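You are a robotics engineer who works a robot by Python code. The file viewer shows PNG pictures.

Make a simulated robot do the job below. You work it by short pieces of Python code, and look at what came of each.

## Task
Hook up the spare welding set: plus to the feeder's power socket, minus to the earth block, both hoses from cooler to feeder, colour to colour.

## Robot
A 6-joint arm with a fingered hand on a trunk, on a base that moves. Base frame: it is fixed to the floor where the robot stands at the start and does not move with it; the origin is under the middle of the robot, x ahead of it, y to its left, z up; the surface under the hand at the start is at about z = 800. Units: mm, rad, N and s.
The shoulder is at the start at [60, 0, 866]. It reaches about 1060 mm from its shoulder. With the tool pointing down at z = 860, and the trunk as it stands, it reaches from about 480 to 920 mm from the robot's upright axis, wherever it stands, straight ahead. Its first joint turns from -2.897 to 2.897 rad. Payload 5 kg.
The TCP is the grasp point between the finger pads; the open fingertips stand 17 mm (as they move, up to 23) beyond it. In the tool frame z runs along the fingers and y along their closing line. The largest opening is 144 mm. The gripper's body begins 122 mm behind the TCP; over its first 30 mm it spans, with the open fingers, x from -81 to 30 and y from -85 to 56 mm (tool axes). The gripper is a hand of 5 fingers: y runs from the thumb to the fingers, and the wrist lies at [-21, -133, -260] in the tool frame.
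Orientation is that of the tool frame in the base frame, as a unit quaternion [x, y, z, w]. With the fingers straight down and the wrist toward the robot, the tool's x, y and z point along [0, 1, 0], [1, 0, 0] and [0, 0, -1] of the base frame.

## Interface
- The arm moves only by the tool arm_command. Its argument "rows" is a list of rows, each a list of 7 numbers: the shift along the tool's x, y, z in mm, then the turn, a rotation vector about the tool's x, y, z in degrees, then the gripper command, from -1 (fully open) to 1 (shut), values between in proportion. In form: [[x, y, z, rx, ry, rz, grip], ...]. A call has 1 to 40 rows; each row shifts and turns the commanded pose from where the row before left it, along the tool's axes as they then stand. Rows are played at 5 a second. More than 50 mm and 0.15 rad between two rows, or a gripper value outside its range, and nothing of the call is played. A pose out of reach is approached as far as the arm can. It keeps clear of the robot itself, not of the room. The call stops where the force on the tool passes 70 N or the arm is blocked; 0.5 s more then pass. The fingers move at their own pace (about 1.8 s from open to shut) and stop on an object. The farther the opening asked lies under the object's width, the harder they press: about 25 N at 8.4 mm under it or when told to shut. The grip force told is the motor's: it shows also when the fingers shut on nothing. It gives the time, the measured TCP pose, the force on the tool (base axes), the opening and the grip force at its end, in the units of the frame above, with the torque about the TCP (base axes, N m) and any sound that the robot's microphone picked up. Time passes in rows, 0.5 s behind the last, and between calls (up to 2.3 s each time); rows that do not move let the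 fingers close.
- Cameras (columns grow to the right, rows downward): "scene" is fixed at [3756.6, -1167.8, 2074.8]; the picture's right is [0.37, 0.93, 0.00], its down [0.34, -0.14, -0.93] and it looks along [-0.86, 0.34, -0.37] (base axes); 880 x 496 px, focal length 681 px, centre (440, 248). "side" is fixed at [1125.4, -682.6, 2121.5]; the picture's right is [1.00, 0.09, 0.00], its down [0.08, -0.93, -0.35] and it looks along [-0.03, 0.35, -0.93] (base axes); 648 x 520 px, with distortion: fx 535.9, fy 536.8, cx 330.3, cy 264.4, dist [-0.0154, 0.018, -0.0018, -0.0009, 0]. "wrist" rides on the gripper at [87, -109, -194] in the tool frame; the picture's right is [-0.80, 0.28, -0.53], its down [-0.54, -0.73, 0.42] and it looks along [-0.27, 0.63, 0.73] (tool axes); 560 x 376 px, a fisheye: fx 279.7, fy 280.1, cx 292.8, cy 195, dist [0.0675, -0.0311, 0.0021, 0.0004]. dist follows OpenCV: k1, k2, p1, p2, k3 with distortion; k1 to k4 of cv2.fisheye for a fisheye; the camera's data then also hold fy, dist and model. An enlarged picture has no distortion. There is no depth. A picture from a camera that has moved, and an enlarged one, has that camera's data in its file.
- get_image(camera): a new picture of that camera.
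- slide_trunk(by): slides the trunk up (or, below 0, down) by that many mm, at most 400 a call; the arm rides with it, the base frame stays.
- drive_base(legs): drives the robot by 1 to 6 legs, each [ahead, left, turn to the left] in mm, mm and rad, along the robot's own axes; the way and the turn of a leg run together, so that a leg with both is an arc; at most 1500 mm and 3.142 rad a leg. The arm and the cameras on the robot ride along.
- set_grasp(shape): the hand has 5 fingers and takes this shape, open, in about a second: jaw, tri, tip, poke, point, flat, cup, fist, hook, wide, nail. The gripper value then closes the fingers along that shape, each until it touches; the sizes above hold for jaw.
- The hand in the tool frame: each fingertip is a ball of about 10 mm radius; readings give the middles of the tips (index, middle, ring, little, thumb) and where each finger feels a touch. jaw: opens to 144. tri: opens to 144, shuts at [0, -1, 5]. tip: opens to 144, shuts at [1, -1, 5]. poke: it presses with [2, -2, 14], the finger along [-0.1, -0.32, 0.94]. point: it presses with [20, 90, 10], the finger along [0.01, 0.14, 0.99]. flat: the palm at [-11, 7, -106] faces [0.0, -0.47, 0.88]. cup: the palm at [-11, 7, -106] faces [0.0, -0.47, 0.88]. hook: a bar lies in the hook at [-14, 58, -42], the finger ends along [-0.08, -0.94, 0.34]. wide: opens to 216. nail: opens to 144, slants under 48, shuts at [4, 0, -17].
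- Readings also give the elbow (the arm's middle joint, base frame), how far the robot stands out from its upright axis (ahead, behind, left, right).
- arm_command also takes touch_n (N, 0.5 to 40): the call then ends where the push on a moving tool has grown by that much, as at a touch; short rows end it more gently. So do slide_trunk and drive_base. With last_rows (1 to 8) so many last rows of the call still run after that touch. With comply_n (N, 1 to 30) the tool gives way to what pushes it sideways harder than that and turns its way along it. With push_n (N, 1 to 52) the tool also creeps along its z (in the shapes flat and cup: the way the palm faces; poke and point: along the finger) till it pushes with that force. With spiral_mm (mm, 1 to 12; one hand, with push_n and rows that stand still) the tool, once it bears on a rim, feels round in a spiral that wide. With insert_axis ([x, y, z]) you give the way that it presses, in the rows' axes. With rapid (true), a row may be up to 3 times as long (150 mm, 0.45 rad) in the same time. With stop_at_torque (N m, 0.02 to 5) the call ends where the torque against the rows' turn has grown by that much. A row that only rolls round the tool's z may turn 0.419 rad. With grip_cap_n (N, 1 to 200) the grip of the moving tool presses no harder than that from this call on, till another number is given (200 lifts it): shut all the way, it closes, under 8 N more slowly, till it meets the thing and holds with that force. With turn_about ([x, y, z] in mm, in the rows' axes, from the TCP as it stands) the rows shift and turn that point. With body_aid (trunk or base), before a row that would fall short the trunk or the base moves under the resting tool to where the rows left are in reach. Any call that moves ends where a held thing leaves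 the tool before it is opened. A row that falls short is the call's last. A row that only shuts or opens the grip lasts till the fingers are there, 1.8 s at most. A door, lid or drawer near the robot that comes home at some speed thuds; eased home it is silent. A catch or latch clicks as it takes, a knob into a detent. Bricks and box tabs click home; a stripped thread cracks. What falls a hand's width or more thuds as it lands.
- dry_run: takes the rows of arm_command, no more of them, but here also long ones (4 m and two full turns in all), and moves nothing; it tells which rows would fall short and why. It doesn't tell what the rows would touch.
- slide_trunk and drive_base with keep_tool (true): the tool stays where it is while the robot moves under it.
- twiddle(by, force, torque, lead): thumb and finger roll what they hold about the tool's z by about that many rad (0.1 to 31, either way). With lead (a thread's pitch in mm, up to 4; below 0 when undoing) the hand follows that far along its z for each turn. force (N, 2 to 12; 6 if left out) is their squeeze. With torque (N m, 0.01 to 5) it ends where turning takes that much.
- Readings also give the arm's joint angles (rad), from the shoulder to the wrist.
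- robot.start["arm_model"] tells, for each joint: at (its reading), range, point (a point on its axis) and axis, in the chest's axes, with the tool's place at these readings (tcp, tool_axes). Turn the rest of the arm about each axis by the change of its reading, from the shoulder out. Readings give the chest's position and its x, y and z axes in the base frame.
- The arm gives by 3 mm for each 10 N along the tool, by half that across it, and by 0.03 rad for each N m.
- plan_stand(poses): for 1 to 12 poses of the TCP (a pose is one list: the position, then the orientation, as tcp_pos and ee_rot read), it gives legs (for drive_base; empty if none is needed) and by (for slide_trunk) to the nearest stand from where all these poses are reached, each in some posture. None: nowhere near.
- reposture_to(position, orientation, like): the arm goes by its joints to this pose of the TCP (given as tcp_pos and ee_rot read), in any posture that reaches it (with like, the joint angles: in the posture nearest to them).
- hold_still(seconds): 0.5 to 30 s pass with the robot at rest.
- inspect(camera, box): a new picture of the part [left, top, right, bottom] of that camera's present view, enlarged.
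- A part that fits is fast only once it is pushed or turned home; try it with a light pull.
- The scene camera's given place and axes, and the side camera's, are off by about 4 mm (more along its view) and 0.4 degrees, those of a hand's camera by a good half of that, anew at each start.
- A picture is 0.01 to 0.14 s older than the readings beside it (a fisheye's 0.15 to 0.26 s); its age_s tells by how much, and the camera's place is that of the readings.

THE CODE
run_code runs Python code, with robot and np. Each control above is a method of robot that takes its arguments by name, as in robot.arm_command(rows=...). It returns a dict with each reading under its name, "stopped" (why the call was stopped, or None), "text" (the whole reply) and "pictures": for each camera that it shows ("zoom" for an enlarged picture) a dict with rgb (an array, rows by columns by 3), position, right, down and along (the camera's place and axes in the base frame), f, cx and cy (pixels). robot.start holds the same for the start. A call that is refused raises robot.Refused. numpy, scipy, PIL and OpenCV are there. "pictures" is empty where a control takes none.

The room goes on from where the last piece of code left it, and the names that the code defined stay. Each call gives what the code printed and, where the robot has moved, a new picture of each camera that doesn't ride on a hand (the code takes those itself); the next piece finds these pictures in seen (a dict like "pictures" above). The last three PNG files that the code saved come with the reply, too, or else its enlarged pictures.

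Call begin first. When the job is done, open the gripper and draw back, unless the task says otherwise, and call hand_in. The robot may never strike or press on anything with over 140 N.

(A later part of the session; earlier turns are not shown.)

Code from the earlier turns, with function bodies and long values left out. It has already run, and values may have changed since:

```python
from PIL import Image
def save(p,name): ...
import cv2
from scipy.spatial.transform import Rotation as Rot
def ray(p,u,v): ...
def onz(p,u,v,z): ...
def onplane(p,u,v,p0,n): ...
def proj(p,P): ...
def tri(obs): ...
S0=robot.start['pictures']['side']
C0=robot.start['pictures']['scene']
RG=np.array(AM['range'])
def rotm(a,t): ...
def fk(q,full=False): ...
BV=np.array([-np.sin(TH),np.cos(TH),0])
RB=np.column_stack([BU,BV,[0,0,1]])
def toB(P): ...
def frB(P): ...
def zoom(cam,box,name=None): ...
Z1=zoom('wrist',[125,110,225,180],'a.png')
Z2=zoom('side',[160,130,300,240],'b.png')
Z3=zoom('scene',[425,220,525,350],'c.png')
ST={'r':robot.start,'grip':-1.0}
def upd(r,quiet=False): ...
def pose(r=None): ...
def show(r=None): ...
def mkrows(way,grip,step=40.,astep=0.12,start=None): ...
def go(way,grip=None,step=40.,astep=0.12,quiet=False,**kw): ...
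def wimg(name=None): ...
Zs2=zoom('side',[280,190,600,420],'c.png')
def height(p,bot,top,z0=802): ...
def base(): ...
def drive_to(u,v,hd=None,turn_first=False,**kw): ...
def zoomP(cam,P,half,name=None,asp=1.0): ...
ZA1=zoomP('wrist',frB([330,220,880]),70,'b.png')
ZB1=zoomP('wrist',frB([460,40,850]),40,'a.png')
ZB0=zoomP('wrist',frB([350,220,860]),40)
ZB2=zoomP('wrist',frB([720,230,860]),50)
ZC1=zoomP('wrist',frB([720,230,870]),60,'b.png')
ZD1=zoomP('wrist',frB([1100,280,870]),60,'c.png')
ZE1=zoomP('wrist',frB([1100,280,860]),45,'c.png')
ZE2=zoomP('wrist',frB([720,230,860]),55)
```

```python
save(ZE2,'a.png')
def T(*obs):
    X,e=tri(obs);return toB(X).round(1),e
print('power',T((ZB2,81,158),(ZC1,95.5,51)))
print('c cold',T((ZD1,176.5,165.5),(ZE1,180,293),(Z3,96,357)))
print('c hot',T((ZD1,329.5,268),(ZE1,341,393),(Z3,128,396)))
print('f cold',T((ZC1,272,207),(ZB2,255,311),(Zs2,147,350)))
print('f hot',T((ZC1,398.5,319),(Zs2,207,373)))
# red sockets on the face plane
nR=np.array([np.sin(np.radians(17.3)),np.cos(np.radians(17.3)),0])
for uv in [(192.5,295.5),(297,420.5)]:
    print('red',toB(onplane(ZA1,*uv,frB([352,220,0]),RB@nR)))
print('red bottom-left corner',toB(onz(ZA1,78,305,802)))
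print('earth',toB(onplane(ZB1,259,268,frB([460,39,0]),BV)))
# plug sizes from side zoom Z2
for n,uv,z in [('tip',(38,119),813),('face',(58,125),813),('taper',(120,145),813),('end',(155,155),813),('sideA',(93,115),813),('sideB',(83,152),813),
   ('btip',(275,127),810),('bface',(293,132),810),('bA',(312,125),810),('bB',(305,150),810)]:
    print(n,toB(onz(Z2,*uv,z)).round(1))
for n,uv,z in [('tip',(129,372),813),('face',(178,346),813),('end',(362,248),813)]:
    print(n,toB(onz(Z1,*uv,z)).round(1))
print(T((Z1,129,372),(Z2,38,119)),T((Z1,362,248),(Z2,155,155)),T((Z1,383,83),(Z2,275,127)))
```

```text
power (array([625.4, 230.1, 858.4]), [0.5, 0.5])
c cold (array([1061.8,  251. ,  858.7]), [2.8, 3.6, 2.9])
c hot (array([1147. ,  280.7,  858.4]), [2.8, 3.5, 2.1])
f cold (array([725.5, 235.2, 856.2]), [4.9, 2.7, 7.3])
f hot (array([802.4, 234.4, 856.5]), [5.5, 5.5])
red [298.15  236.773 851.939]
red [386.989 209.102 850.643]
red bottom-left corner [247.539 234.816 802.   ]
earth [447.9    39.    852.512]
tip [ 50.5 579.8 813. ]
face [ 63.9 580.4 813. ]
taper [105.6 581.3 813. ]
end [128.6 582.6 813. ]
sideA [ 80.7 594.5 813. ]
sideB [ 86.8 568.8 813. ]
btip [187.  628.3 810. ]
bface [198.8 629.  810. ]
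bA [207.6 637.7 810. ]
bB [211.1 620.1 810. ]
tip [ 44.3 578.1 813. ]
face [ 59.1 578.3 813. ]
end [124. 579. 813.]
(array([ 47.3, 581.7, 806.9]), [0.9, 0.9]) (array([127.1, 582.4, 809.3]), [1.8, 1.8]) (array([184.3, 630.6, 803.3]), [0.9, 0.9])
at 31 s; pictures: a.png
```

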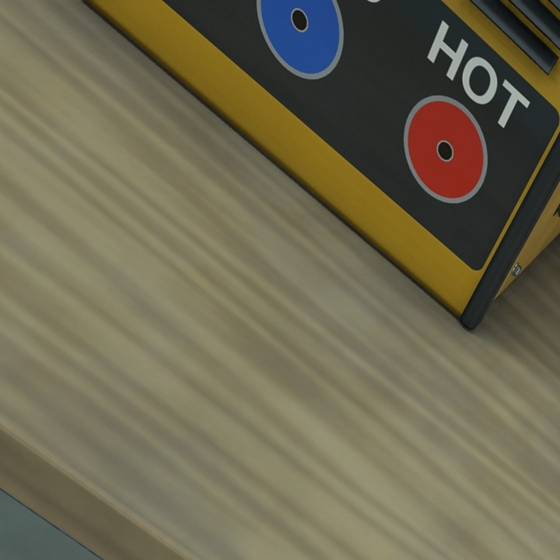

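```python
p,R=pose()
go([(p+[0,0,150],R)])
def grip(g,n=1,quiet=True,**kw):
    ST['grip']=g
    return upd(robot.arm_command(rows=[[0,0,0,0,0,0,float(g)]]*n,**kw),quiet)
pics=[]
for sh in ['tri','tip','nail']:
    r=upd(robot.set_grasp(shape=sh),True);print(sh,r['gripper_width'],r['fingertips'])
    for g in [0.3,0.65]:
        r=grip(g,2);print('  ',g,r['gripper_width'],r['fingertips'])
    p,R=pose()
    pics.append((wimg(),zoomP('scene',p+[0,0,80],45)))
    grip(-1)
im=np.vstack([np.hstack([cv2.resize(a['rgb'],(560,376)),cv2.resize(b['rgb'],(376,376))]) for a,b in pics])
Image.fromarray(im).save('a.png')
```

```text
t 31.9 stop None | B [1000.6 -156.6 1044.8] F_B [-0.1 -0.1 -0.5] M_B [-0.   -0.03  0.03] w 143.9 gf 0.1 q [-0.16 -0.21  0.    1.54 -0.5   1.38 -0.23]
    joints allow a turn about the tool's z of: [1.571, -1.745]
tri 142.4 [[11.3, 80.7, 4.4], [-14.0, 81.8, 5.6], [-35.9, -11.0, -72.1], [-52.5, -12.6, -79.1], [0.2, -82.8, 2.6]]
   0.3 49.7 [[12.4, 35.7, 6.3], [-12.2, 35.4, 4.7], [-35.0, -10.2, -77.9], [-52.2, -11.3, -88.3], [0.0, -37.3, 4.0]]
   0.65 24.5 [[11.9, 21.9, 4.8], [-12.7, 22.1, 5.4], [-35.0, -10.2, -77.9], [-52.2, -11.3, -88.3], [-0.1, -22.8, 4.5]]
tip 133.8 [[-0.3, 75.0, 6.4], [-12.8, -4.4, -64.7], [-35.0, -10.2, -77.9], [-51.7, -10.8, -87.5], [0.0, -83.6, 3.6]]
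   0.3 49.7 [[-0.8, 36.5, 6.2], [-12.0, -5.4, -67.9], [-35.3, -10.6, -77.4], [-50.8, -11.3, -88.3], [0.1, -36.5, 3.6]]
   0.65 26.8 [[-0.4, 21.7, 5.5], [-12.0, -5.4, -67.9], [-34.5, -10.0, -77.7], [-51.0, -11.9, -89.2], [-0.1, -24.3, 3.9]]
nail 137.5 [[0.4, 81.1, 4.0], [-12.0, -5.4, -67.9], [-34.5, -10.0, -77.7], [-51.0, -11.9, -89.2], [0.4, -83.0, 3.3]]
   0.3 51.0 [[2.0, 35.2, -14.4], [-12.0, -5.4, -67.9], [-34.5, -10.0, -77.7], [-51.0, -11.9, -89.2], [2.2, -36.8, -15.1]]
   0.65 24.4 [[3.4, 22.6, -16.3], [-12.0, -5.4, -67.9], [-34.5, -10.0, -77.7], [-51.9, -11.5, -87.0], [2.9, -24.3, -18.4]]
at 63 s; pictures: scene, side, a.png
```

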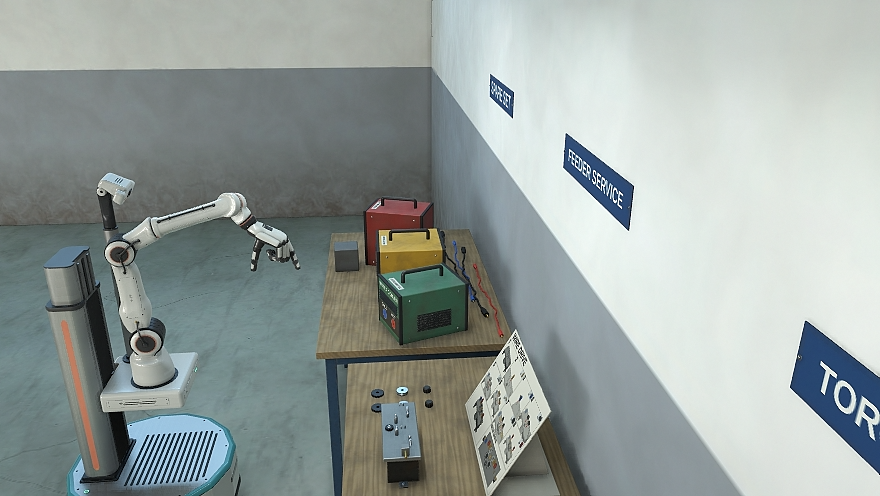

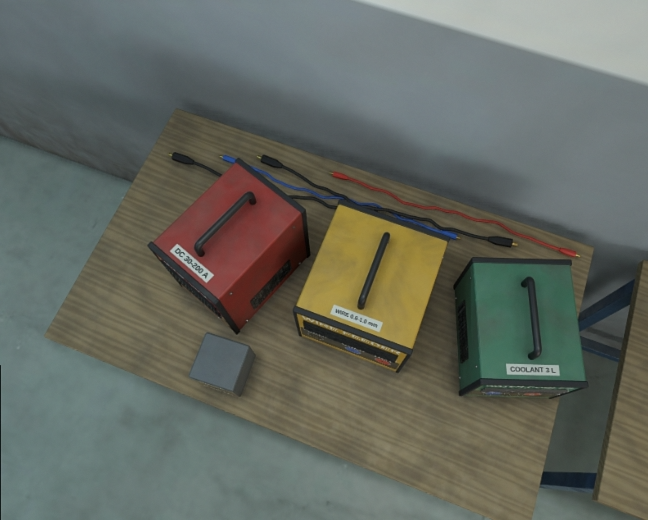

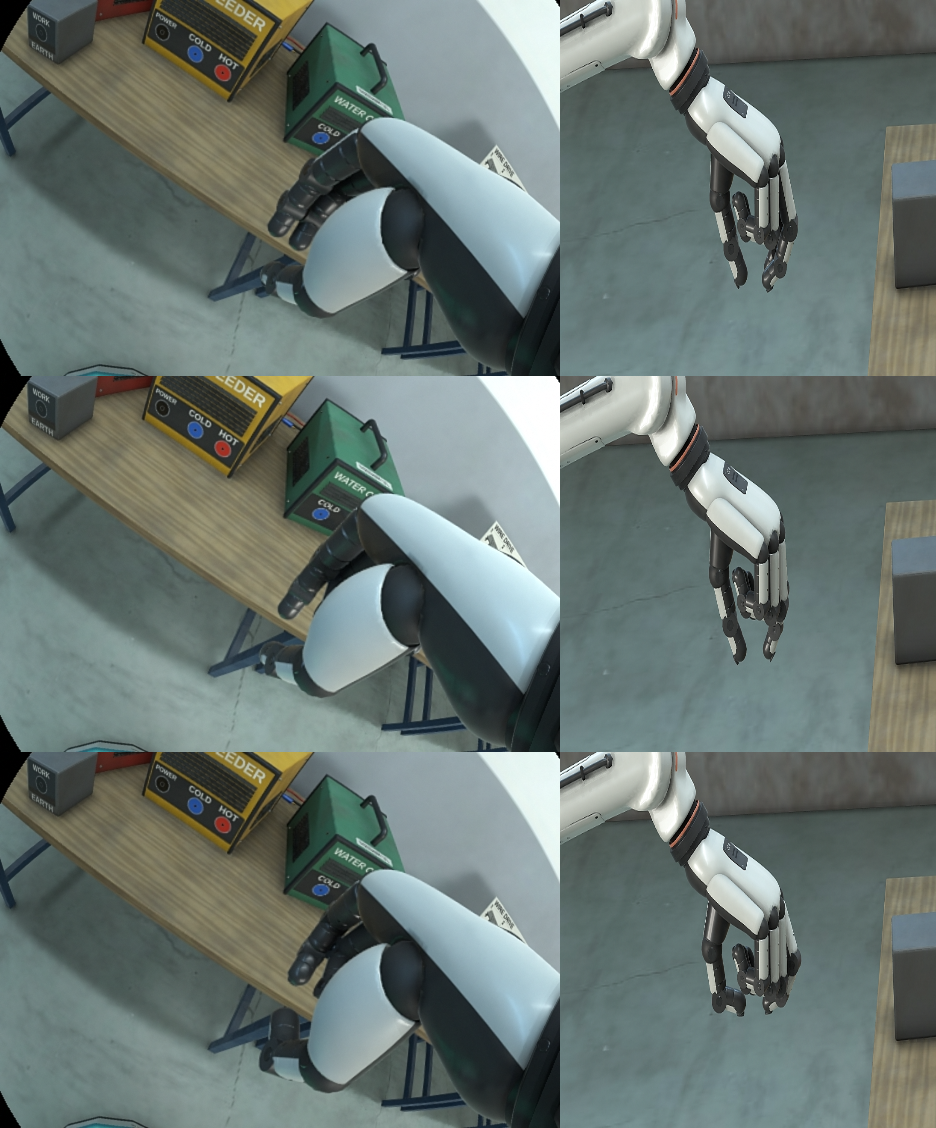

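```python
upd(robot.set_grasp(shape='tip'),True)
# wall: intersect the planes through the grey/white line in both fixed cameras
def plane(p,a,b):
    o,d1=ray(p,*a);_,d2=ray(p,*b);n=np.cross(d1,d2);return n/np.linalg.norm(n),o
g=cv2.cvtColor(S0['rgb'],cv2.COLOR_RGB2GRAY).astype(float);gc=cv2.cvtColor(C0['rgb'],cv2.COLOR_RGB2GRAY).astype(float)
e=lambda g,u,a,b:a+np.argmin(np.diff(cv2.GaussianBlur(g,(3,3),0)[a:b,u]))+.5
sa=(400,e(g,400,0,40));sb=(640,e(g,640,60,110));ca=(470,e(gc,470,90,135));cb=(700,e(gc,700,330,420))
print(sa,sb,ca,cb)
n2,o2=plane(C0,ca,cb)
print(toB(onplane(S0,*sa,o2,n2)),toB(onplane(S0,*sb,o2,n2)))
ZT=801.
BOX={'red':((397.5,345.7),-17.3,102,137,ZT,1076),'redH':((397.5,345.7),-17.3,10,85,1070,1125),
     'yel':((722.7,364.7),0.9,130,134,ZT,1066),'yelH':((722.7,364.7),0.9,10,85,1060,1115),
     'grn':((1062.5,403),19.5,112,136,ZT,1015),'grnH':((1062.5,403),19.5,10,85,1010,1065),
     'earth':((454,93),2,56,55,ZT,893),'bench':((618,366),0,620,368,ZT-90,ZT),'wall':((600,1265),0,3000,500,0,3000)}
def boxd(P,b):
    (cu,cv),a,hu,hv,z0,z1=b;a=np.radians(a);d=P[:,:2]-[cu,cv]
    l=np.column_stack([d@[np.cos(a),np.sin(a)],d@[-np.sin(a),np.cos(a)],P[:,2]-(z0+z1)/2])
    q=np.abs(l)-[hu,hv,(z1-z0)/2]
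    return np.linalg.norm(np.maximum(q,0),axis=1)+np.minimum(q.max(1),0)
def seg(a,b,r,n=6): return [[*(np.array(a)+(np.array(b)-np.array(a))*t),r] for t in np.linspace(0,1,n)]
def handpts(w=26,tips=True):
    h=w/2+10
    L=seg([0,-h-8,-25],[3,-h-22,-75],12,3)+seg([3,-h-22,-75],[0,-55,-160],20,4)+seg([2,h+8,-22],[8,h+22,-55],11,3)+seg([8,h+22,-55],[18,25,-105],13,3)
    L+=seg([-12,38,-42],[-58,32,-58],12,4)+seg([15,18,-110],[-65,12,-115],18,5)+seg([5,-30,-160],[-55,-30,-160],28,4)+seg([-21,-70,-190],[-21,-133,-260],42,4)
    L+=[[87,-109,-194,24]]+seg([87,-120,-210],[20,-133,-255],12,3)
    if tips: L+=[[0,h,5.5,10],[0,-h,4,10]]
    return np.array(L)
def chest(bs,zc):
    a=np.radians(bs[2]);return np.array([bs[0],bs[1],zc]),rotm([0,0,1],a)
def curchest():
    r=ST['r'];return toB(r['chest position']),RB.T@np.array(r['chest axes']).T
JI=[0,1,3,4,5,6]
def ik(pB,RBt,ch,q0,it=60):
    c,Rc=ch;pt=Rc.T@(np.array(pB)-c);Rt=Rc.T@RBt;q=np.array(q0,float)
    for i in range(it):
        p,R,P,A=fk(q,True)
        e=np.r_[(pt-p)/300,Rot.from_matrix(Rt@R.T).as_rotvec()]
        if np.linalg.norm(e)<1e-4: break
        J=np.array([np.r_[np.cross(A[j],p-P[j])/300,A[j]] for j in JI]).T
        dq=J.T@np.linalg.solve(J@J.T+1e-3*np.eye(6),e);m=np.abs(dq).max()
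        q[JI]+=dq*min(1,0.4/m);q=np.clip(q,RG[:,0],RG[:,1])
    return q,float(np.linalg.norm(e))
def sigma(q):
    p,R,P,A=fk(q,True);J=np.array([np.r_[np.cross(A[j],p-P[j])/300,A[j]] for j in JI]).T
    return np.linalg.svd(J)[1][-1]
def clear(q,ch,w=26,tips=False):
    c,Rc=ch;p,R,P,A=fk(q,True);H=handpts(w,tips)
    Hp=np.column_stack([H[:,:3]@R.T+p,H[:,3]])
    wr=p+R@[-21,-133,-260]
    Ar=np.array(seg(P[1],P[3],65,5)+seg(P[3],P[4],60,3)+seg(P[4],P[5],50,6)+seg(P[5],P[6],50,3)+seg(P[6],wr,45,3))
    out=[]
    for X in (Hp,Ar):
        W=X[:,:3]@Rc.T+c
        out.append(min((round(float((boxd(W,b)-X[:,3]).min())),n) for n,b in BOX.items()))
    return out
def Rg(az,tilt=35,roll=0):
    a=np.radians(az);t=np.radians(tilt);d=np.array([np.cos(a),np.sin(a),0]);Zv=np.array([0,0,1.])
    z=-Zv*np.cos(t)+d*np.sin(t);x=d*np.cos(t)+Zv*np.sin(t)
    return rotm(d,np.radians(roll))@np.column_stack([x,np.cross(z,x),z])
def poseB():
    p,R=pose();return toB(p),RB.T@R
def qnow(): return np.array(ST['r']['joint angles'])
p,R=fk(qnow());c,Rc=curchest();print(Rc@p+c,poseB()[0], fk(qnow(),True)[2])
for name,P,az in [('k1L',[85,580,812],180),('k2L',[325,666,812],180),('blL',[213,628,812],180),('rL',[522,690,812],180)]:
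  for bv in (-330,-230):
    for zc in (865,1020,1170):
      for du in (0,200):
        ch=chest([P[0]+du,bv,90],zc);q,e=ik(P,Rg(az),ch,qnow())
        if e<1e-3: print(name,bv,zc,du,q.round(2),round(sigma(q),2),clear(q,ch,50))
```

```text
(400, np.float64(12.5)) (640, np.float64(81.5)) (470, np.float64(119.5)) (700, np.float64(411.5))
[ 598.1    832.015 1281.647] [1089.71   846.083 1270.578]
[1001.5   -156.067 1043.59 ] [1000.762 -156.064 1044.4  ] [[  59.8     -0.2   -171.4  ]
 [  59.683   -0.225    0.3  ]
 [  37.893   -3.702  104.067]
 [  24.859   -5.747  354.447]
 [ 141.989   12.428  423.293]
 [ 409.878   54.023  488.78 ]
 [ 451.901   54.043  432.846]]
k1L -330 865 0 [ 0.23  1.03  0.    0.63  0.45  1.17 -0.61] 0.14 [(13, 'bench'), (5, 'red')]
k1L -330 865 200 [-0.05  0.93  0.    0.82  0.44  0.88 -0.32] 0.19 [(13, 'bench'), (-39, 'red')]
k1L -330 1020 0 [ 0.23  1.16  0.    0.79  0.68  0.95 -0.8 ] 0.18 [(13, 'bench'), (6, 'red')]
k1L -330 1020 200 [-0.05  1.08  0.    0.93  0.75  0.66 -0.57] 0.18 [(13, 'bench'), (-32, 'red')]
k1L -330 1170 0 [ 0.23  1.46  0.    0.61  0.8   0.87 -0.92] 0.13 [(13, 'bench'), (9, 'red')]
k1L -330 1170 200 [-0.05  1.36  0.    0.8   0.98  0.57 -0.79] 0.14 [(13, 'bench'), (-15, 'red')]
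k1L -230 865 0 [ 0.26  0.64  0.    1.3   0.67  0.98 -0.84] 0.28 [(13, 'bench'), (11, 'red')]
k1L -230 865 200 [-0.05  0.58  0.    1.4   0.71  0.68 -0.52] 0.23 [(13, 'bench'), (-36, 'red')]
k1L -230 1020 0 [ 0.26  0.83  0.    1.38  0.97  0.82 -1.14] 0.25 [(13, 'bench'), (14, 'red')]
k1L -230 1020 200 [-0.05  0.78  0.    1.48  1.19  0.52 -0.99] 0.17 [(13, 'bench'), (-12, 'red')]
k1L -230 1170 0 [ 0.26  1.11  0.    1.29  1.21  0.76 -1.41] 0.22 [(13, 'bench'), (16, 'red')]
k1L -230 1170 200 [-0.05  1.07  0.    1.39  1.61  0.52 -1.45] 0.16 [(13, 'bench'), (-1, 'red')]
k2L -230 865 0 [ 0.23  0.95  0.    0.77  0.49  1.12 -0.65] 0.18 [(13, 'bench'), (-90, 'red')]
k2L -230 865 200 [-0.05  0.87  0.    0.92  0.49  0.84 -0.35] 0.21 [(13, 'bench'), (-80, 'red')]
k2L -230 1020 0 [ 0.23  1.1   0.    0.9   0.73  0.91 -0.86] 0.2 [(13, 'bench'), (-67, 'red')]
k2L -230 1020 200 [-0.05  1.03  0.    1.03  0.82  0.63 -0.63] 0.19 [(13, 'bench'), (-61, 'red')]
k2L -230 1170 0 [ 0.23  1.38  0.    0.76  0.88  0.83 -1.01] 0.16 [(13, 'bench'), (-53, 'red')]
k2L -230 1170 200 [-0.05  1.3   0.    0.91  1.09  0.55 -0.89] 0.15 [(13, 'bench'), (-46, 'red')]
blL -330 1020 200 [-0.04  1.39  0.    0.36  0.45  0.88 -0.33] 0.06 [(-42, 'red'), (-102, 'red')]
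blL -230 865 0 [ 0.25  0.79  0.    1.05  0.59  1.04 -0.74] 0.25 [(-42, 'red'), (-94, 'red')]
blL -230 865 200 [-0.05  0.73  0.    1.16  0.59  0.75 -0.43] 0.24 [(-42, 'red'), (-96, 'red')]
blL -230 1020 0 [ 0.25  0.97  0.    1.14  0.85  0.86 -0.99] 0.24 [(-42, 'red'), (-84, 'red')]
blL -230 1020 200 [-0.05  0.91  0.    1.25  0.99  0.57 -0.79] 0.18 [(-42, 'red'), (-82, 'red')]
blL -230 1170 0 [ 0.25  1.24  0.    1.03  1.05  0.78 -1.2 ] 0.21 [(-42, 'red'), (-77, 'red')]
blL -230 1170 200 [-0.05  1.18  0.    1.15  1.34  0.51 -1.15] 0.15 [(-42, 'red'), (-75, 'red')]
rL -230 865 0 [ 0.22  1.11  0.    0.49  0.4   1.22 -0.57] 0.1 [(5, 'wall'), (-100, 'yel')]
rL -230 865 200 [-0.05  0.98  0.    0.72  0.41  0.92 -0.3 ] 0.17 [(5, 'wall'), (-88, 'yel')]
rL -230 1020 0 [ 0.23  1.21  0.    0.69  0.64  0.98 -0.76] 0.16 [(5, 'wall'), (-67, 'yel')]
rL -230 1020 200 [-0.05  1.12  0.    0.86  0.7   0.69 -0.53] 0.18 [(5, 'wall'), (-59, 'yel')]
rL -230 1170 0 [ 0.23  1.54  0.    0.45  0.72  0.91 -0.84] 0.08 [(5, 'wall'), (-58, 'yel')]
rL -230 1170 200 [-0.05  1.41  0.    0.7   0.9   0.6  -0.71] 0.13 [(5, 'wall'), (-46, 'yel')]
at 66 s; pictures: scene, side
```

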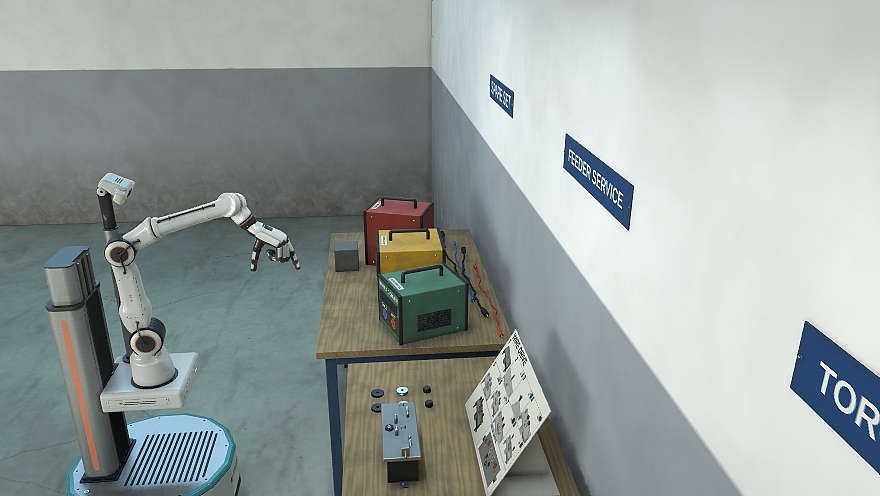

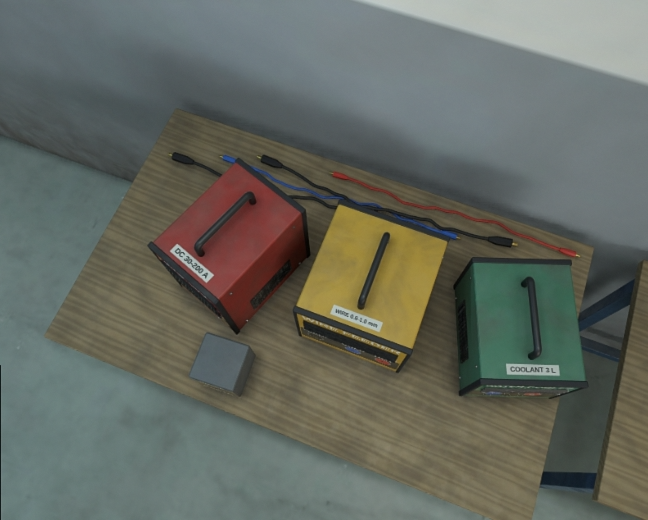

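```python
BOX['wall']=((600,1310),0,3000,500,0,3000)
print('chest front',onz(S0,60,180,695),onz(S0,46,234,695))
QH=np.array([0,0.3,0,1.5,0,1.0,0])
import itertools
def obsclear(q,ch,w=50):
    b=BOX.pop('bench')
    try: return clear(q,ch,w)
    finally: BOX['bench']=b
picks={'k1L':([85,580,812],180),'k2L':([325,666,812],180),'blL':([213,628,812],180),'rL':([522,690,812],180),'k2R':([995,667,812],0),'rR':([1165,694,812],0),'blR':([858,630,812],0)}
for name,(P,az) in picks.items():
    res=[]
    stands=[[-345,v,0] for v in (250,400,470)]+[[P[0]+du,-260,90] for du in (-300,-150,0,150)]
    for bs in stands:
        for zc in (950,1150):
            for tilt,roll in itertools.product((35,0,-25),(0,)):
                ch=chest(bs,zc);best=None
                for q0 in (QH,[0,0.3,0,1.5,1.5,1,-1.5],[0,0.3,0,1.5,-1,1,1.5],[0,0.3,0,1.5,1.5,-1,0]):
                    q,e=ik(P,Rg(az,tilt,roll),ch,q0,40)
                    if e<1e-3:
                        c=obsclear(q,ch);s=min(c[0][0],c[1][0])
                        if best is None or s>best[0]: best=(s,bs,zc,tilt,q.round(2).tolist(),round(sigma(q),2),c)
                if best: res.append(best)
    for t in (35,0,-25):
        rr=sorted([r for r in res if r[3]==t],key=lambda r:-r[0])[:2]
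        for r in rr: print(name,r)
```

```text
chest front [237.908  56.012 695.   ] [ 244.593 -122.712  695.   ]
k1L (17, [-345, 250, 0], 950, 35, [-0.35, 0.56, 0.0, 1.66, 0.35, 1.62, -1.87], np.float64(0.4), [(26, 'red'), (17, 'red')])
k1L (17, [-345, 250, 0], 1150, 35, [-0.35, 0.93, 0.0, 1.61, 0.54, 1.35, -2.03], np.float64(0.37), [(26, 'red'), (17, 'red')])
k1L (156, [-345, 250, 0], 950, 0, [-0.47, 0.15, 0.0, 2.09, 0.62, 0.92, -1.94], np.float64(0.34), [(160, 'wall'), (156, 'red')])
k1L (156, [-345, 250, 0], 1150, 0, [-0.47, 0.58, 0.0, 2.12, 1.21, 0.67, -2.53], np.float64(0.23), [(160, 'wall'), (156, 'red')])
k1L (160, [-345, 250, 0], 950, -25, [-0.61, -0.07, 0.0, 2.39, 1.12, 0.37, -2.28], np.float64(0.13), [(160, 'wall'), (253, 'red')])
k1L (160, [-345, 250, 0], 1150, -25, [-0.61, 0.49, 0.0, 2.4, -0.46, -0.63, -0.29], np.float64(0.22), [(160, 'wall'), (253, 'red')])
k2L (-59, [475, -260, 90], 1150, 35, [0.02, 1.39, 0.0, 0.69, 0.85, 0.68, -0.73], np.float64(0.14), [(28, 'red'), (-59, 'red')])
k2L (-73, [325, -260, 90], 1150, 35, [0.22, 1.53, 0.0, 0.41, 0.68, 0.94, -0.8], np.float64(0.07), [(28, 'red'), (-73, 'red')])
k2L (-23, [-345, 250, 0], 950, 0, [-0.42, 0.84, 0.0, 1.04, -2.12, -1.27, 2.07], np.float64(0.24), [(-15, 'red'), (-23, 'red')])
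k2L (-23, [-345, 250, 0], 1150, 0, [-0.42, 1.1, 0.0, 1.08, -2.06, -0.99, 1.73], np.float64(0.24), [(-15, 'red'), (-23, 'red')])
k2L (56, [-345, 250, 0], 950, -25, [-0.5, 0.55, 0.0, 1.55, 0.69, 0.6, -2.01], np.float64(0.21), [(66, 'red'), (56, 'red')])
k2L (56, [-345, 250, 0], 1150, -25, [-0.5, 0.88, 0.0, 1.56, 1.41, 0.44, -2.71], np.float64(0.14), [(66, 'red'), (56, 'red')])
blL (-50, [-345, 250, 0], 950, 35, [-0.35, 0.96, 0.0, 0.98, 0.21, 1.87, -1.77], np.float64(0.25), [(-42, 'red'), (-50, 'red')])
blL (-50, [-345, 400, 0], 950, 35, [-0.14, 0.83, 0.0, 1.2, 0.08, 1.97, -2.03], np.float64(0.3), [(-42, 'red'), (-50, 'red')])
blL (48, [-345, 250, 0], 950, 0, [-0.44, 0.49, 0.0, 1.61, 0.49, 1.05, -1.86], np.float64(0.34), [(57, 'red'), (48, 'red')])
blL (48, [-345, 250, 0], 1150, 0, [-0.44, 0.81, 0.0, 1.64, 0.85, 0.79, -2.19], np.float64(0.27), [(57, 'red'), (48, 'red')])
blL (112, [-345, 250, 0], 950, -25, [-0.54, 0.26, 0.0, 1.98, 0.94, 0.47, -2.19], np.float64(0.17), [(112, 'wall'), (145, 'red')])
blL (112, [-345, 250, 0], 1150, -25, [-0.54, 0.67, 0.0, 1.99, -0.93, -0.47, 0.08], np.float64(0.16), [(112, 'wall'), (145, 'red')])
rL (-87, [672, -260, 90], 950, 35, [0.02, 1.22, 0.0, 0.5, 0.45, 0.96, -0.39], np.float64(0.1), [(17, 'yel'), (-87, 'yel')])
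rL (-18, [522, -260, 90], 1150, 0, [0.03, 1.42, 0.0, 0.47, -0.15, 0.7, -0.23], np.float64(0.1), [(35, 'yel'), (-18, 'red')])
rL (-45, [522, -260, 90], 950, 0, [0.03, 1.25, 0.0, 0.31, -0.28, 1.1, -0.33], np.float64(0.04), [(35, 'yel'), (-45, 'red')])
rL (3, [-345, 470, 0], 1150, -25, [-0.12, 1.24, 0.0, 0.86, 0.68, 0.9, -2.43], np.float64(0.2), [(33, 'red'), (3, 'red')])
rL (-7, [-345, 400, 0], 1150, -25, [-0.22, 1.29, 0.0, 0.75, 0.65, 0.86, -2.29], np.float64(0.17), [(33, 'red'), (-7, 'red')])
at 66 s; pictures: none, as the robot has not moved
```

```python
def baseclear(bs):
    legs=np.array([[30,35],[1208,35],[30,700],[1208,700]])
    d=np.linalg.norm(legs-np.array(bs[:2]),axis=1).min()-319-25
    for uu in (30,1208):
        vv=np.clip(bs[1],35,700);d=min(d,np.hypot(bs[0]-uu,bs[1]-vv)-319-20)
    return d
def search(P,Rs,stands,zcs=(950,1150),seeds=None,n=3,w=50):
    res=[]
    for bs in stands:
        if baseclear(bs)<10: continue
        for zc in zcs:
            ch=chest(bs,zc)
            for key,R in Rs.items():
                q,e=ik(P,R,ch,QH,40)
                if e<1e-3:
                    c=obsclear(q,ch,w);res.append((min(c[0][0],c[1][0]),key,bs,zc,q.round(2).tolist(),round(float(sigma(q)),2),c))
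    for key in Rs:
        for r in sorted([r for r in res if r[1]==key and r[5]>0.12],key=lambda r:-r[0])[:n]: print('  ',r)
print('k1L');search([85,580,812],{t:Rg(180,t) for t in (35,25,10)},[[-150,-280,75],[-60,-320,90],[100,-320,90],[200,-280,90],[300,-255,90]],n=4)
for nm,P in [('k2R',[1000,667,812]),('rR',[1165,694,812]),('blR',[858,630,812])]:
    print(nm);search(P,{t:Rg(180,t) for t in (25,0,-25)},[[u,v,90] for u in (700,850,1000,1150) for v in (-320,-260,-180)],zcs=(1150,),n=1)
SOCK={'plus':([298,237,856],72.7),'minus':([387,209,856],72.7),'earth':([448,39,856],92),'power':([625,231,856],90.9),'fcold':([725,232,856],90.9),'fhot':([802,234,856],90.9),'ccold':([1062,251,857],109.5),'chot':([1147,281,857],109.5)}
def dvec(az): return np.array([np.cos(np.radians(az)),np.sin(np.radians(az)),0])
P,az=SOCK['power']
for du in (-250,-100,50):
  for bv in (-550,-400):
    for zc in (900,1100):
        ch=chest([P[0]+du,bv,90],zc);q=QH;s=''
        for roll in (-45,0,45,70):
            q,e=ik(np.array(P)-dvec(az)*28,Rg(az,35,roll),ch,q);c=clear(q,ch)
            s+=f' | {roll}: e{e:.2f} {q[4:].round(1)} s{sigma(q):.2f} c{min(c[0][0],c[1][0])}'
        print(du,bv,zc,s)
```

```text
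k1L
   (9, 35, [100, -320, 90], 1150, [0.21, 1.34, 0.0, 0.79, 0.88, 0.82, -0.98], 0.17, [(26, 'red'), (9, 'red')])
   (3, 35, [100, -320, 90], 950, [0.21, 1.01, 0.0, 0.87, 0.63, 0.97, -0.74], 0.2, [(26, 'red'), (3, 'red')])
   (0, 35, [200, -280, 90], 1150, [0.08, 1.15, 0.0, 1.16, 1.2, 0.63, -1.16], 0.18, [(26, 'red'), (0, 'red')])
   (-8, 35, [300, -255, 90], 1150, [-0.08, 1.08, 0.0, 1.29, 1.45, 0.49, -1.24], 0.15, [(26, 'red'), (-8, 'red')])
   (42, 25, [100, -320, 90], 1150, [0.16, 1.25, 0.0, 0.88, 0.75, 0.66, -0.87], 0.17, [(61, 'red'), (42, 'red')])
   (37, 25, [200, -280, 90], 1150, [0.02, 1.09, 0.0, 1.2, 1.04, 0.45, -0.98], 0.14, [(61, 'red'), (37, 'red')])
   (31, 25, [100, -320, 90], 950, [0.16, 0.96, 0.0, 0.91, 0.44, 0.88, -0.62], 0.21, [(61, 'red'), (31, 'red')])
   (19, 25, [200, -280, 90], 950, [0.02, 0.78, 0.0, 1.21, 0.53, 0.66, -0.53], 0.23, [(61, 'red'), (19, 'red')])
   (113, 10, [-150, -280, 75], 950, [0.14, 0.99, 0.0, 0.78, 0.23, 1.01, -0.84], 0.18, [(122, 'red'), (113, 'red')])
   (113, 10, [-150, -280, 75], 1150, [0.14, 1.25, 0.0, 0.82, 0.49, 0.72, -1.0], 0.18, [(122, 'red'), (113, 'red')])
   (113, 10, [-60, -320, 90], 1150, [0.29, 1.3, 0.0, 0.72, 0.39, 0.7, -0.8], 0.16, [(122, 'red'), (113, 'red')])
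   (112, 10, [-60, -320, 90], 950, [0.29, 1.05, 0.0, 0.68, 0.15, 1.0, -0.68], 0.16, [(122, 'red'), (112, 'red')])
k2R
   (-51, 25, [850, -180, 90], 1150, [0.4, 1.23, 0.0, 0.92, 0.75, 0.84, -1.15], 0.2, [(-39, 'grn'), (-51, 'grn')])
   (-14, 0, [700, -180, 90], 1150, [0.46, 1.24, 0.0, 0.82, 0.36, 0.64, -1.0], 0.18, [(-2, 'grn'), (-14, 'grn')])
   (7, -25, [850, -260, 90], 1150, [0.08, 1.31, 0.0, 0.73, -0.81, 0.56, 0.12], 0.14, [(15, 'grn'), (7, 'grn')])
rR
   (-20, -25, [850, -180, 90], 1150, [0.32, 1.22, 0.0, 0.9, -0.55, 0.35, -0.17], 0.13, [(-9, 'grn'), (-20, 'grn')])
blR
   (-49, 25, [700, -180, 90], 1150, [0.44, 1.13, 0.0, 1.12, 0.85, 0.81, -1.29], 0.23, [(-39, 'grn'), (-49, 'grn')])
   (-21, 0, [700, -260, 90], 1150, [0.25, 1.2, 0.0, 0.89, 0.22, 0.52, -0.66], 0.19, [(-13, 'yel'), (-21, 'yel')])
   (-53, -25, [700, -260, 90], 1150, [0.1, 1.16, 0.0, 1.01, -0.97, 0.44, 0.36], 0.14, [(-44, 'yel'), (-53, 'yel')])
-250 -550 900  | -45: e0.00 [-2.4  1.4  2.5] s0.42 c-42 | 0: e0.00 [-1.2  0.7  2.1] s0.23 c26 | 45: e0.00 [0.1 1.  1. ] s0.32 c26 | 70: e0.00 [0.3 1.4 0.8] s0.28 c17
-250 -550 1100  | -45: e0.00 [-2.5  1.6  2.7] s0.44 c-42 | 0: e0.00 [-1.8  0.6  2.9] s0.19 c26 | 45: e0.00 [0.4 0.6 0.9] s0.24 c26 | 70: e0.00 [0.5 1.1 0.6] s0.30 c17
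-250 -400 900  | -45: e0.00 [-2.5  1.5  2.6] s0.41 c-42 | 0: e0.00 [-1.3  0.6  2.2] s0.19 c26 | 45: e0.00 [0.2 0.9 0.8] s0.35 c26 | 70: e0.00 [0.3 1.4 0.5] s0.38 c17
-250 -400 1100  | -45: e0.00 [-2.7  1.8  2.9] s0.41 c-42 | 0: e0.34 [-2.3  0.6  3. ] s0.20 c21 | 45: e0.81 [-2.2 -0.5  3. ] s0.20 c29 | 70: e1.04 [-2.  -1.1  3. ] s0.35 c-7
-100 -550 900  | -45: e0.00 [-2.2  1.6  2.3] s0.42 c-42 | 0: e0.00 [-1.3  0.9  2.2] s0.30 c26 | 45: e0.00 [0.  0.8 1.3] s0.33 c26 | 70: e0.00 [0.4 1.1 0.9] s0.34 c17
-100 -550 1100  | -45: e0.00 [-2.3  1.7  2.6] s0.42 c-42 | 0: e0.00 [-1.7  0.8  2.9] s0.25 c26 | 45: e0.00 [0.4 0.4 1.1] s0.17 c26 | 70: e0.00 [0.8 0.9 0.6] s0.29 c17
-100 -400 900  | -45: e0.00 [-2.2  1.8  2.4] s0.46 c-42 | 0: e0.00 [-1.4  0.9  2.4] s0.30 c26 | 45: e0.00 [0.1 0.8 1.2] s0.28 c26 | 70: e0.00 [0.5 1.1 0.7] s0.39 c17
-100 -400 1100  | -45: e0.00 [-2.3  1.8  2.8] s0.48 c-42 | 0: e0.22 [-1.9  0.8  3. ] s0.25 c27 | 45: e0.75 [-2.  -0.3  3. ] s0.10 c29 | 70: e0.86 [-1.8 -0.8  3. ] s0.30 c-3
50 -550 900  | -45: e0.00 [-2.1  1.9  2.1] s0.37 c-42 | 0: e0.00 [-1.3  1.2  2.3] s0.34 c26 | 45: e0.00 [-0.1  0.8  1.7] s0.31 c26 | 70: e0.00 [0.5 0.9 1.2] s0.32 c17
50 -550 1100  | -45: e0.00 [-2.1  1.9  2.4] s0.36 c-42 | 0: e0.00 [-1.5  1.   2.8] s0.31 c26 | 45: e0.00 [0.1 0.3 1.7] s0.13 c26 | 70: e0.00 [1.  0.6 0.7] s0.22 c17
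50 -400 900  | -45: e0.00 [-2.1  2.   2.2] s0.43 c-42 | 0: e0.00 [-1.4  1.2  2.4] s0.39 c26 | 45: e0.00 [-0.1  0.7  1.7] s0.24 c26 | 70: e0.00 [0.6 0.9 1. ] s0.30 c17
50 -400 1100  | -45: e0.00 [-2.   1.9  2.6] s0.42 c-42 | 0: e0.09 [-1.6  1.   3. ] s0.32 c26 | 45: e0.56 [-1.6 -0.1  3. ] s0.02 c25 | 70: e0.70 [-1.4 -0.6  3. ] s0.21 c1
at 66 s; pictures: none, as the robot has not moved
```

```python
def sim(wayB,ch=None,q=None,w=40,verbose=True,start=None):
    ch=ch or curchest();q=qnow() if q is None else np.array(q)
    p,R=start if start is not None else poseB();worst=[(999,''),(999,'')];emax=0;smin=9;jump=0
    for p1,R1 in wayB:
        p1=np.array(p1,float);rv=Rot.from_matrix(R.T@R1).as_rotvec()
        n=max(1,int(np.ceil(max(np.linalg.norm(p1-p)/30,np.linalg.norm(rv)/0.1))))
        for i in range(1,n+1):
            q1,e=ik(p+(p1-p)*i/n,R@Rot.from_rotvec(rv*i/n).as_matrix(),ch,q,30);jump=max(jump,np.abs(q1-q).max());q=q1
            c=clear(q,ch,w);worst=[min(worst[0],c[0]),min(worst[1],c[1])];emax=max(emax,e);smin=min(smin,sigma(q))
        p,R=p1,R1
    if verbose: print('sim: err %.3f smin %.2f jump %.2f'%(emax,smin,jump),worst,q.round(2))
    return dict(e=emax,s=smin,jump=jump,c=min(worst[0][0],worst[1][0]),q=q)
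def goB(wayB,minc=5,check=True,w=40,**kw):
    if check:
        s=sim(wayB,w=w,verbose=not kw.get('quiet'))
        assert s['e']<0.01 and s['c']>=minc and s['jump']<0.7,('unsafe',s)
    return go([(frB(p),RB@R) for p,R in wayB],**kw)
def trunk_to(z,**kw):
    d=z-ST['r']['chest position'][2]
    while abs(d)>3:
        s=float(np.clip(d,-400,400));upd(robot.slide_trunk(by=s,**kw),True);d-=s
        if ST['r']['stopped']: break
    show();print('   chest',ST['r']['chest position'][2])
def gval(w): return 1-2*w/144
trunk_to(1130)
drive_to(100,-330,90)
grip(gval(60),2)
goB([([85,500,1130],Rg(180,25))])
goB([([85,580,950],Rg(180,25))])
W=wimg('a.png');Zk=zoomP('wrist',frB([85,580,812]),50,'b.png')
```

```text
t 72.3 stop None | B [ 999.5 -156.  1358.7] F_B [ 0.6 -0.3 -0.4] M_B [0.   0.02 0.01] w 129.5 gf 0.0 q [-0.16 -0.21  0.    1.54 -0.49  1.39 -0.23]
   chest 1127.5
t 78.4 stop None | B [  27.4  214.5 1358.9] F_B [0.2 0.1 1.2] M_B [ 0.   -0.01  0.02] w 129.5 gf 0.1 q [-0.15 -0.21  0.    1.54 -0.49  1.39 -0.23]
   base [ 102.5 -328.8   90. ]
sim: err 0.000 smin 0.27 jump 0.09 [(176, 'red'), (207, 'red')] [ 0.17  0.61  0.    1.16  0.36  0.99 -0.59]
t 83.0 stop None | B [  86.3  501.2 1130.2] F_B [ 0.2 -0.6  1.2] M_B [ 0.   -0.01 -0.01] w 59.1 gf 0.0 q [ 0.17  0.61  0.    1.15  0.36  1.   -0.59]
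    joints allow a turn about the tool's z of: [1.222, -0.873]
sim: err 0.000 smin 0.20 jump 0.07 [(101, 'red'), (92, 'red')] [ 0.15  1.02  0.    0.9   0.5   0.83 -0.65]
t 85.1 stop None | B [ 84.1 581.4 949.3] F_B [ 0.2 -0.   0. ] M_B [0. 0. 0.] w 59.1 gf 0.1 q [ 0.15  1.02  0.    0.9   0.5   0.82 -0.65]
    joints allow a turn about the tool's z of: [1.047, -0.524]
at 85 s; pictures: scene, side, a.png, b.png
```

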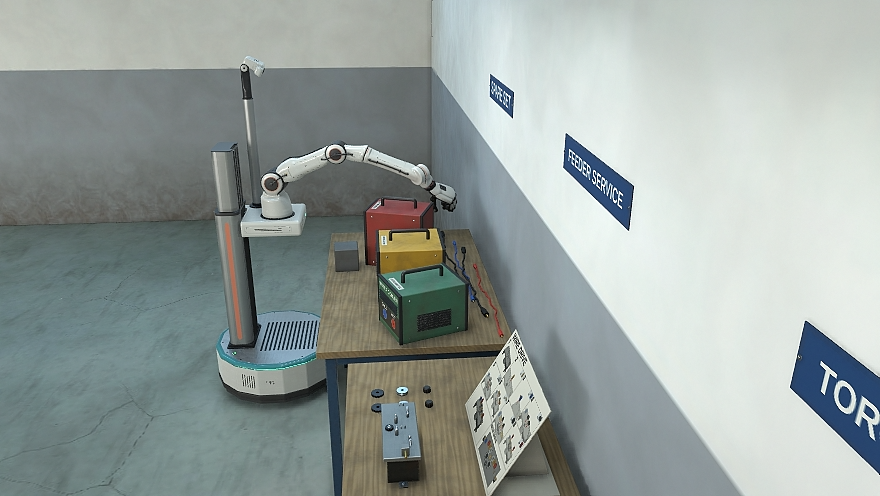

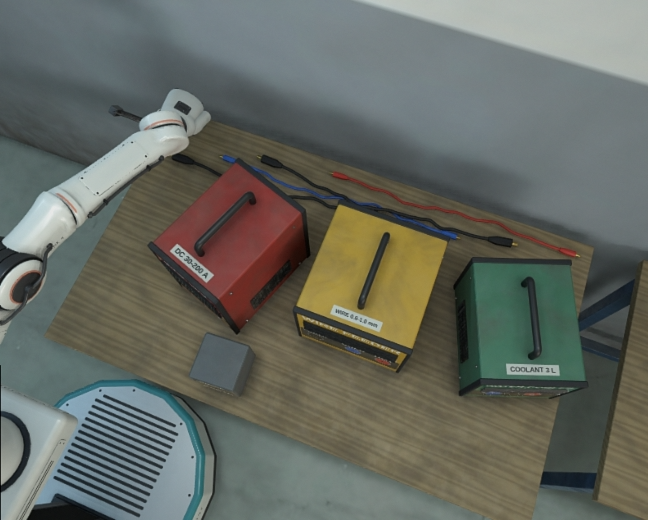

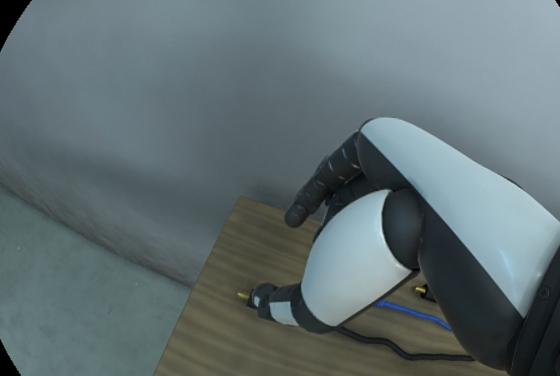

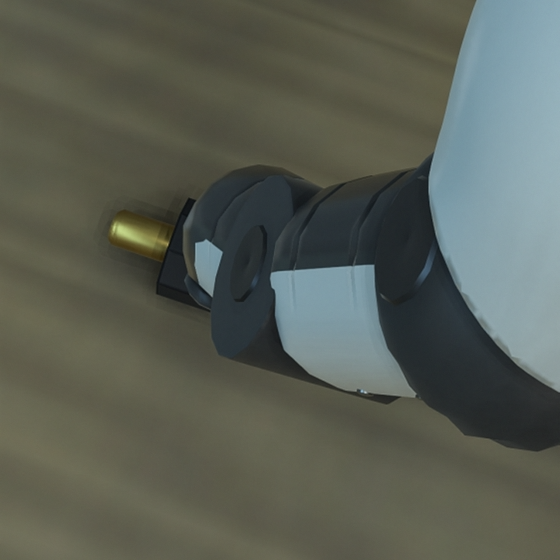

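```python
Zk0=Zk
goB([([85,500,830],Rg(180,25))])
Zk1=zoomP('wrist',frB([85,580,812]),60,'a.png')
p,R=poseB()
r=goB([([85,500,805],Rg(180,25))],step=2,touch_n=2,check=False)
print(r['fingertips'])
r=upd(robot.hold_still(seconds=0.5))
p,R=poseB();print([(p+R@np.array(f)).round(1) for f in r['fingertips']])
```

```text
sim: err 0.000 smin 0.18 jump 0.12 [(38, 'red'), (26, 'red')] [ 0.17  0.95  0.    1.35  1.04  0.57 -1.16]
t 86.4 stop None | B [ 84.5 499.6 831.2] F_B [ 0.1 -0.1 -0.3] M_B [ 0.02  0.02 -0.01] w 59.1 gf 0.0 q [ 0.17  0.95  0.    1.35  1.03  0.56 -1.14]
    joints allow a turn about the tool's z of: [0.175, -1.047]
t 88.7 stop stopped in row 9: the force on the tool changed by as much as was asked; the commanded pose now lies on the row's line, as far along as the tool got | B [ 83.9 499.6 816.6] F_B [-0.7 -0.1  1.2] M_B [-0.02  0.05 -0.01] w 59.4 gf 0.1 q [ 0.17  0.97  0.    1.34  1.06  0.57 -1.18]
    touch: [-, -, -, -, [-7.9, -43.6, 16.4]] / joints allow a turn about the tool's z of: [0.175, -1.047] / stopped in row 9: the force on the tool changed by as much as was asked; the commanded pose now lies on the row's line, as far along as the tool got
[[-0.1, 39.7, 6.3], [-12.0, -5.4, -67.9], [-35.4, -9.6, -77.6], [-51.7, -12.1, -87.9], [0.5, -41.2, 4.4]]
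t 89.2 stop None | B [ 83.9 499.6 816.6] F_B [0.3 1.3 1.1] M_B [-0.02  0.01 -0.01] w 59.5 gf 0.0 q [ 0.17  0.97  0.    1.34  1.06  0.57 -1.18]
    mean force: [-0.08, 0.28, 0.5] / touch: [-, -, -, -, [-8.1, -44.1, 16.6]]
[array([ 81.3, 539.3, 810.8]), array([123.6, 494.2, 872.9]), array([148.9, 490. , 871.7]), array([168.1, 487.5, 874.1]), array([ 81.5, 458.4, 812.9])]
at 89 s; pictures: scene, side, a.png
```

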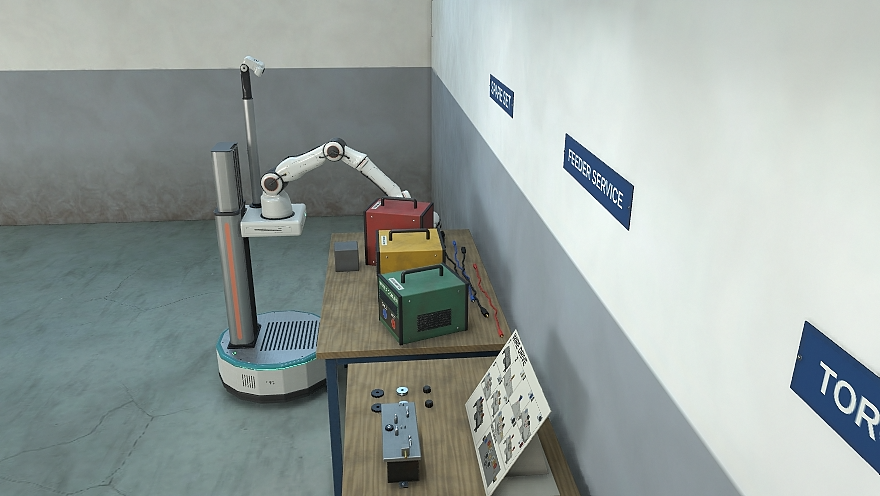

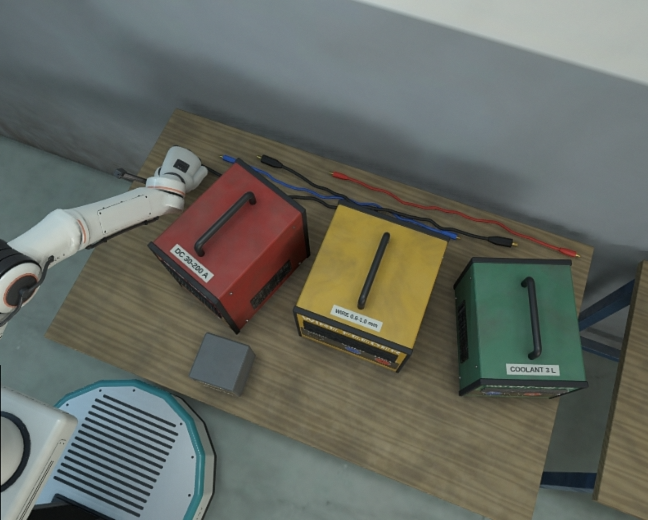

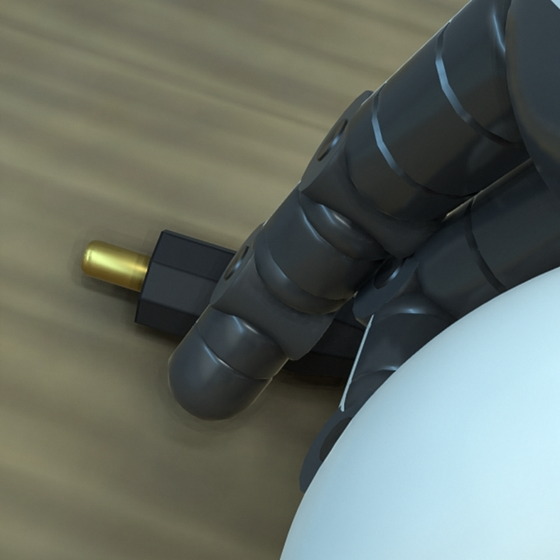

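```python
ZT=798.5
for k in BOX:
    b=list(BOX[k])
    if k=='bench': b[5]=ZT
    BOX[k]=tuple(b)
print(T((Zk0,110,228),(Zk1,83,258)))
for p_,uv in [(Zk0,(110,228)),(Zk0,(175,246)),(Zk1,(83,258)),(Zk1,(149.5,275.5)),(Zk1,(163,230)),(Zk1,(136,321))]: print(toB(onz(p_,*uv,810.5)).round(1))
goB([([85,500,860],Rg(180,25)),([88,578,860],Rg(180,25))])
Zk2=zoomP('wrist',frB([85,580,812]),60,'a.png')
```

```text
(array([ 38.4, 574.7, 804.2]), [0.2, 0.2])
[ 39.1 572.9 810.5]
[ 56.2 574.  810.5]
[ 39.9 569.9 810.5]
[ 55.9 571.2 810.5]
[ 54.5 585.6 810.5]
[ 57.1 557.6 810.5]
sim: err 0.000 smin 0.19 jump 0.17 [(38, 'red'), (28, 'red')] [ 0.16  1.14  0.    0.91  0.65  0.72 -0.78]
t 90.4 stop None | B [ 88.3 575.9 860.9] F_B [ 0.3 -0.3  0.5] M_B [-0.    0.05 -0.05] w 60.1 gf 0.0 q [ 0.16  1.13  0.    0.92  0.63  0.74 -0.78]
    joints allow a turn about the tool's z of: [1.047, -0.524]
at 90 s; pictures: scene, side, a.png
```

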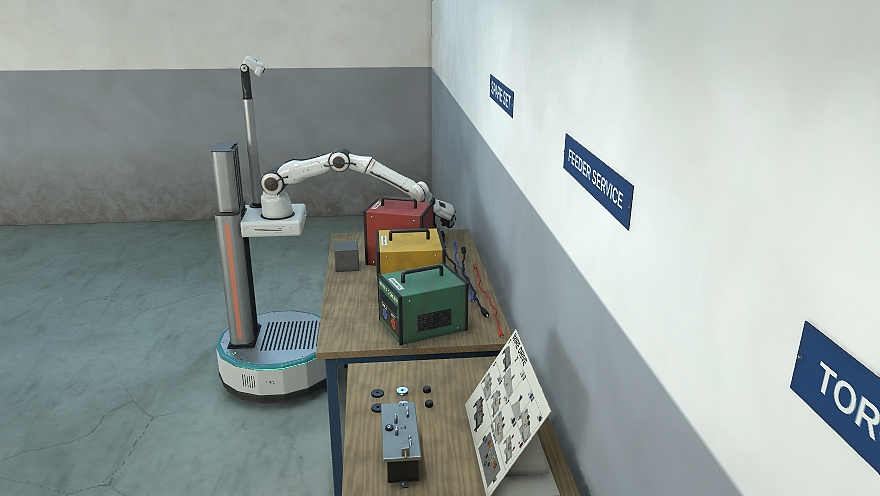

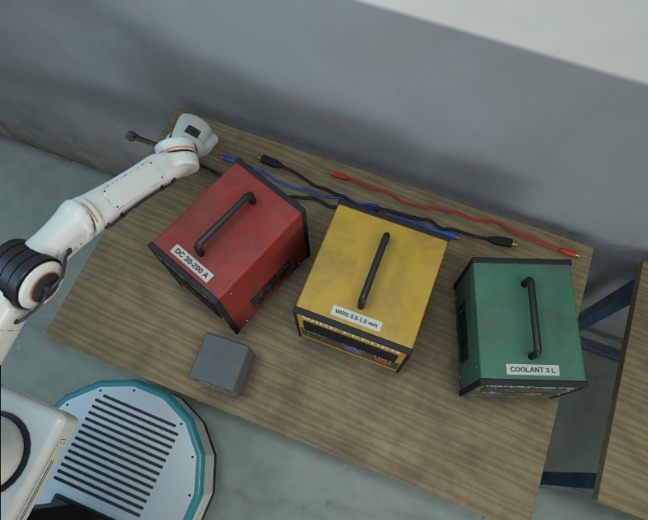

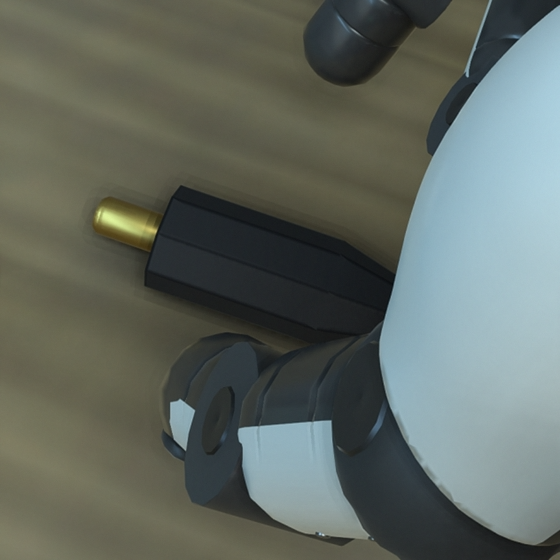

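```python
print(T((Zk0,110,228),(Zk1,83,258),(Zk2,94,213)))
for uv in [(94,213),(163,236),(180,186),(145,286),(345,240),(320,338)]: print(toB(onz(Zk2,*uv,810.5)).round(1),toB(onz(Zk2,*uv,807)).round(1))
p,R=pose();ft=np.array(ST['r']['fingertips'])
print(ft, proj(Zk2,p+R@ft[0]),proj(Zk2,p+R@ft[4]),Zk2['f'])
print(R.T@(Zk2['position']-p),R.T@Zk2['along'],R.T@Zk2['right'])
print(np.linalg.norm(p+R@ft[0]-Zk2['position']))
```

```text
(array([ 37.7, 577.1, 802.6]), [1.9, 1.1, 2.8])
[ 38.3 576.8 810.5] [ 37.6 578.2 807. ]
[ 55.4 577.1 810.5] [ 54.9 578.6 807. ]
[ 54.4 590.3 810.5] [ 53.9 592.  807. ]
[ 56.2 564.5 810.5] [ 55.7 565.8 807. ]
[ 95.9 591.2 810.5] [ 96.  592.9 807. ]
[ 97.3 566.8 810.5] [ 97.4 568.1 807. ]
[[ -0.1  39.7   6.3]
 [-12.   -5.4 -67.9]
 [-35.4  -9.6 -77.6]
 [-51.7 -12.1 -87.9]
 [ -0.5 -41.9   3.4]] [361.68   45.381] [246.237 398.582] 1190.3
[  86.653 -111.172 -193.892] [-0.268  0.627  0.731] [-0.795  0.285 -0.536]
265.2648930642464
at 90 s; pictures: none, as the robot has not moved
```

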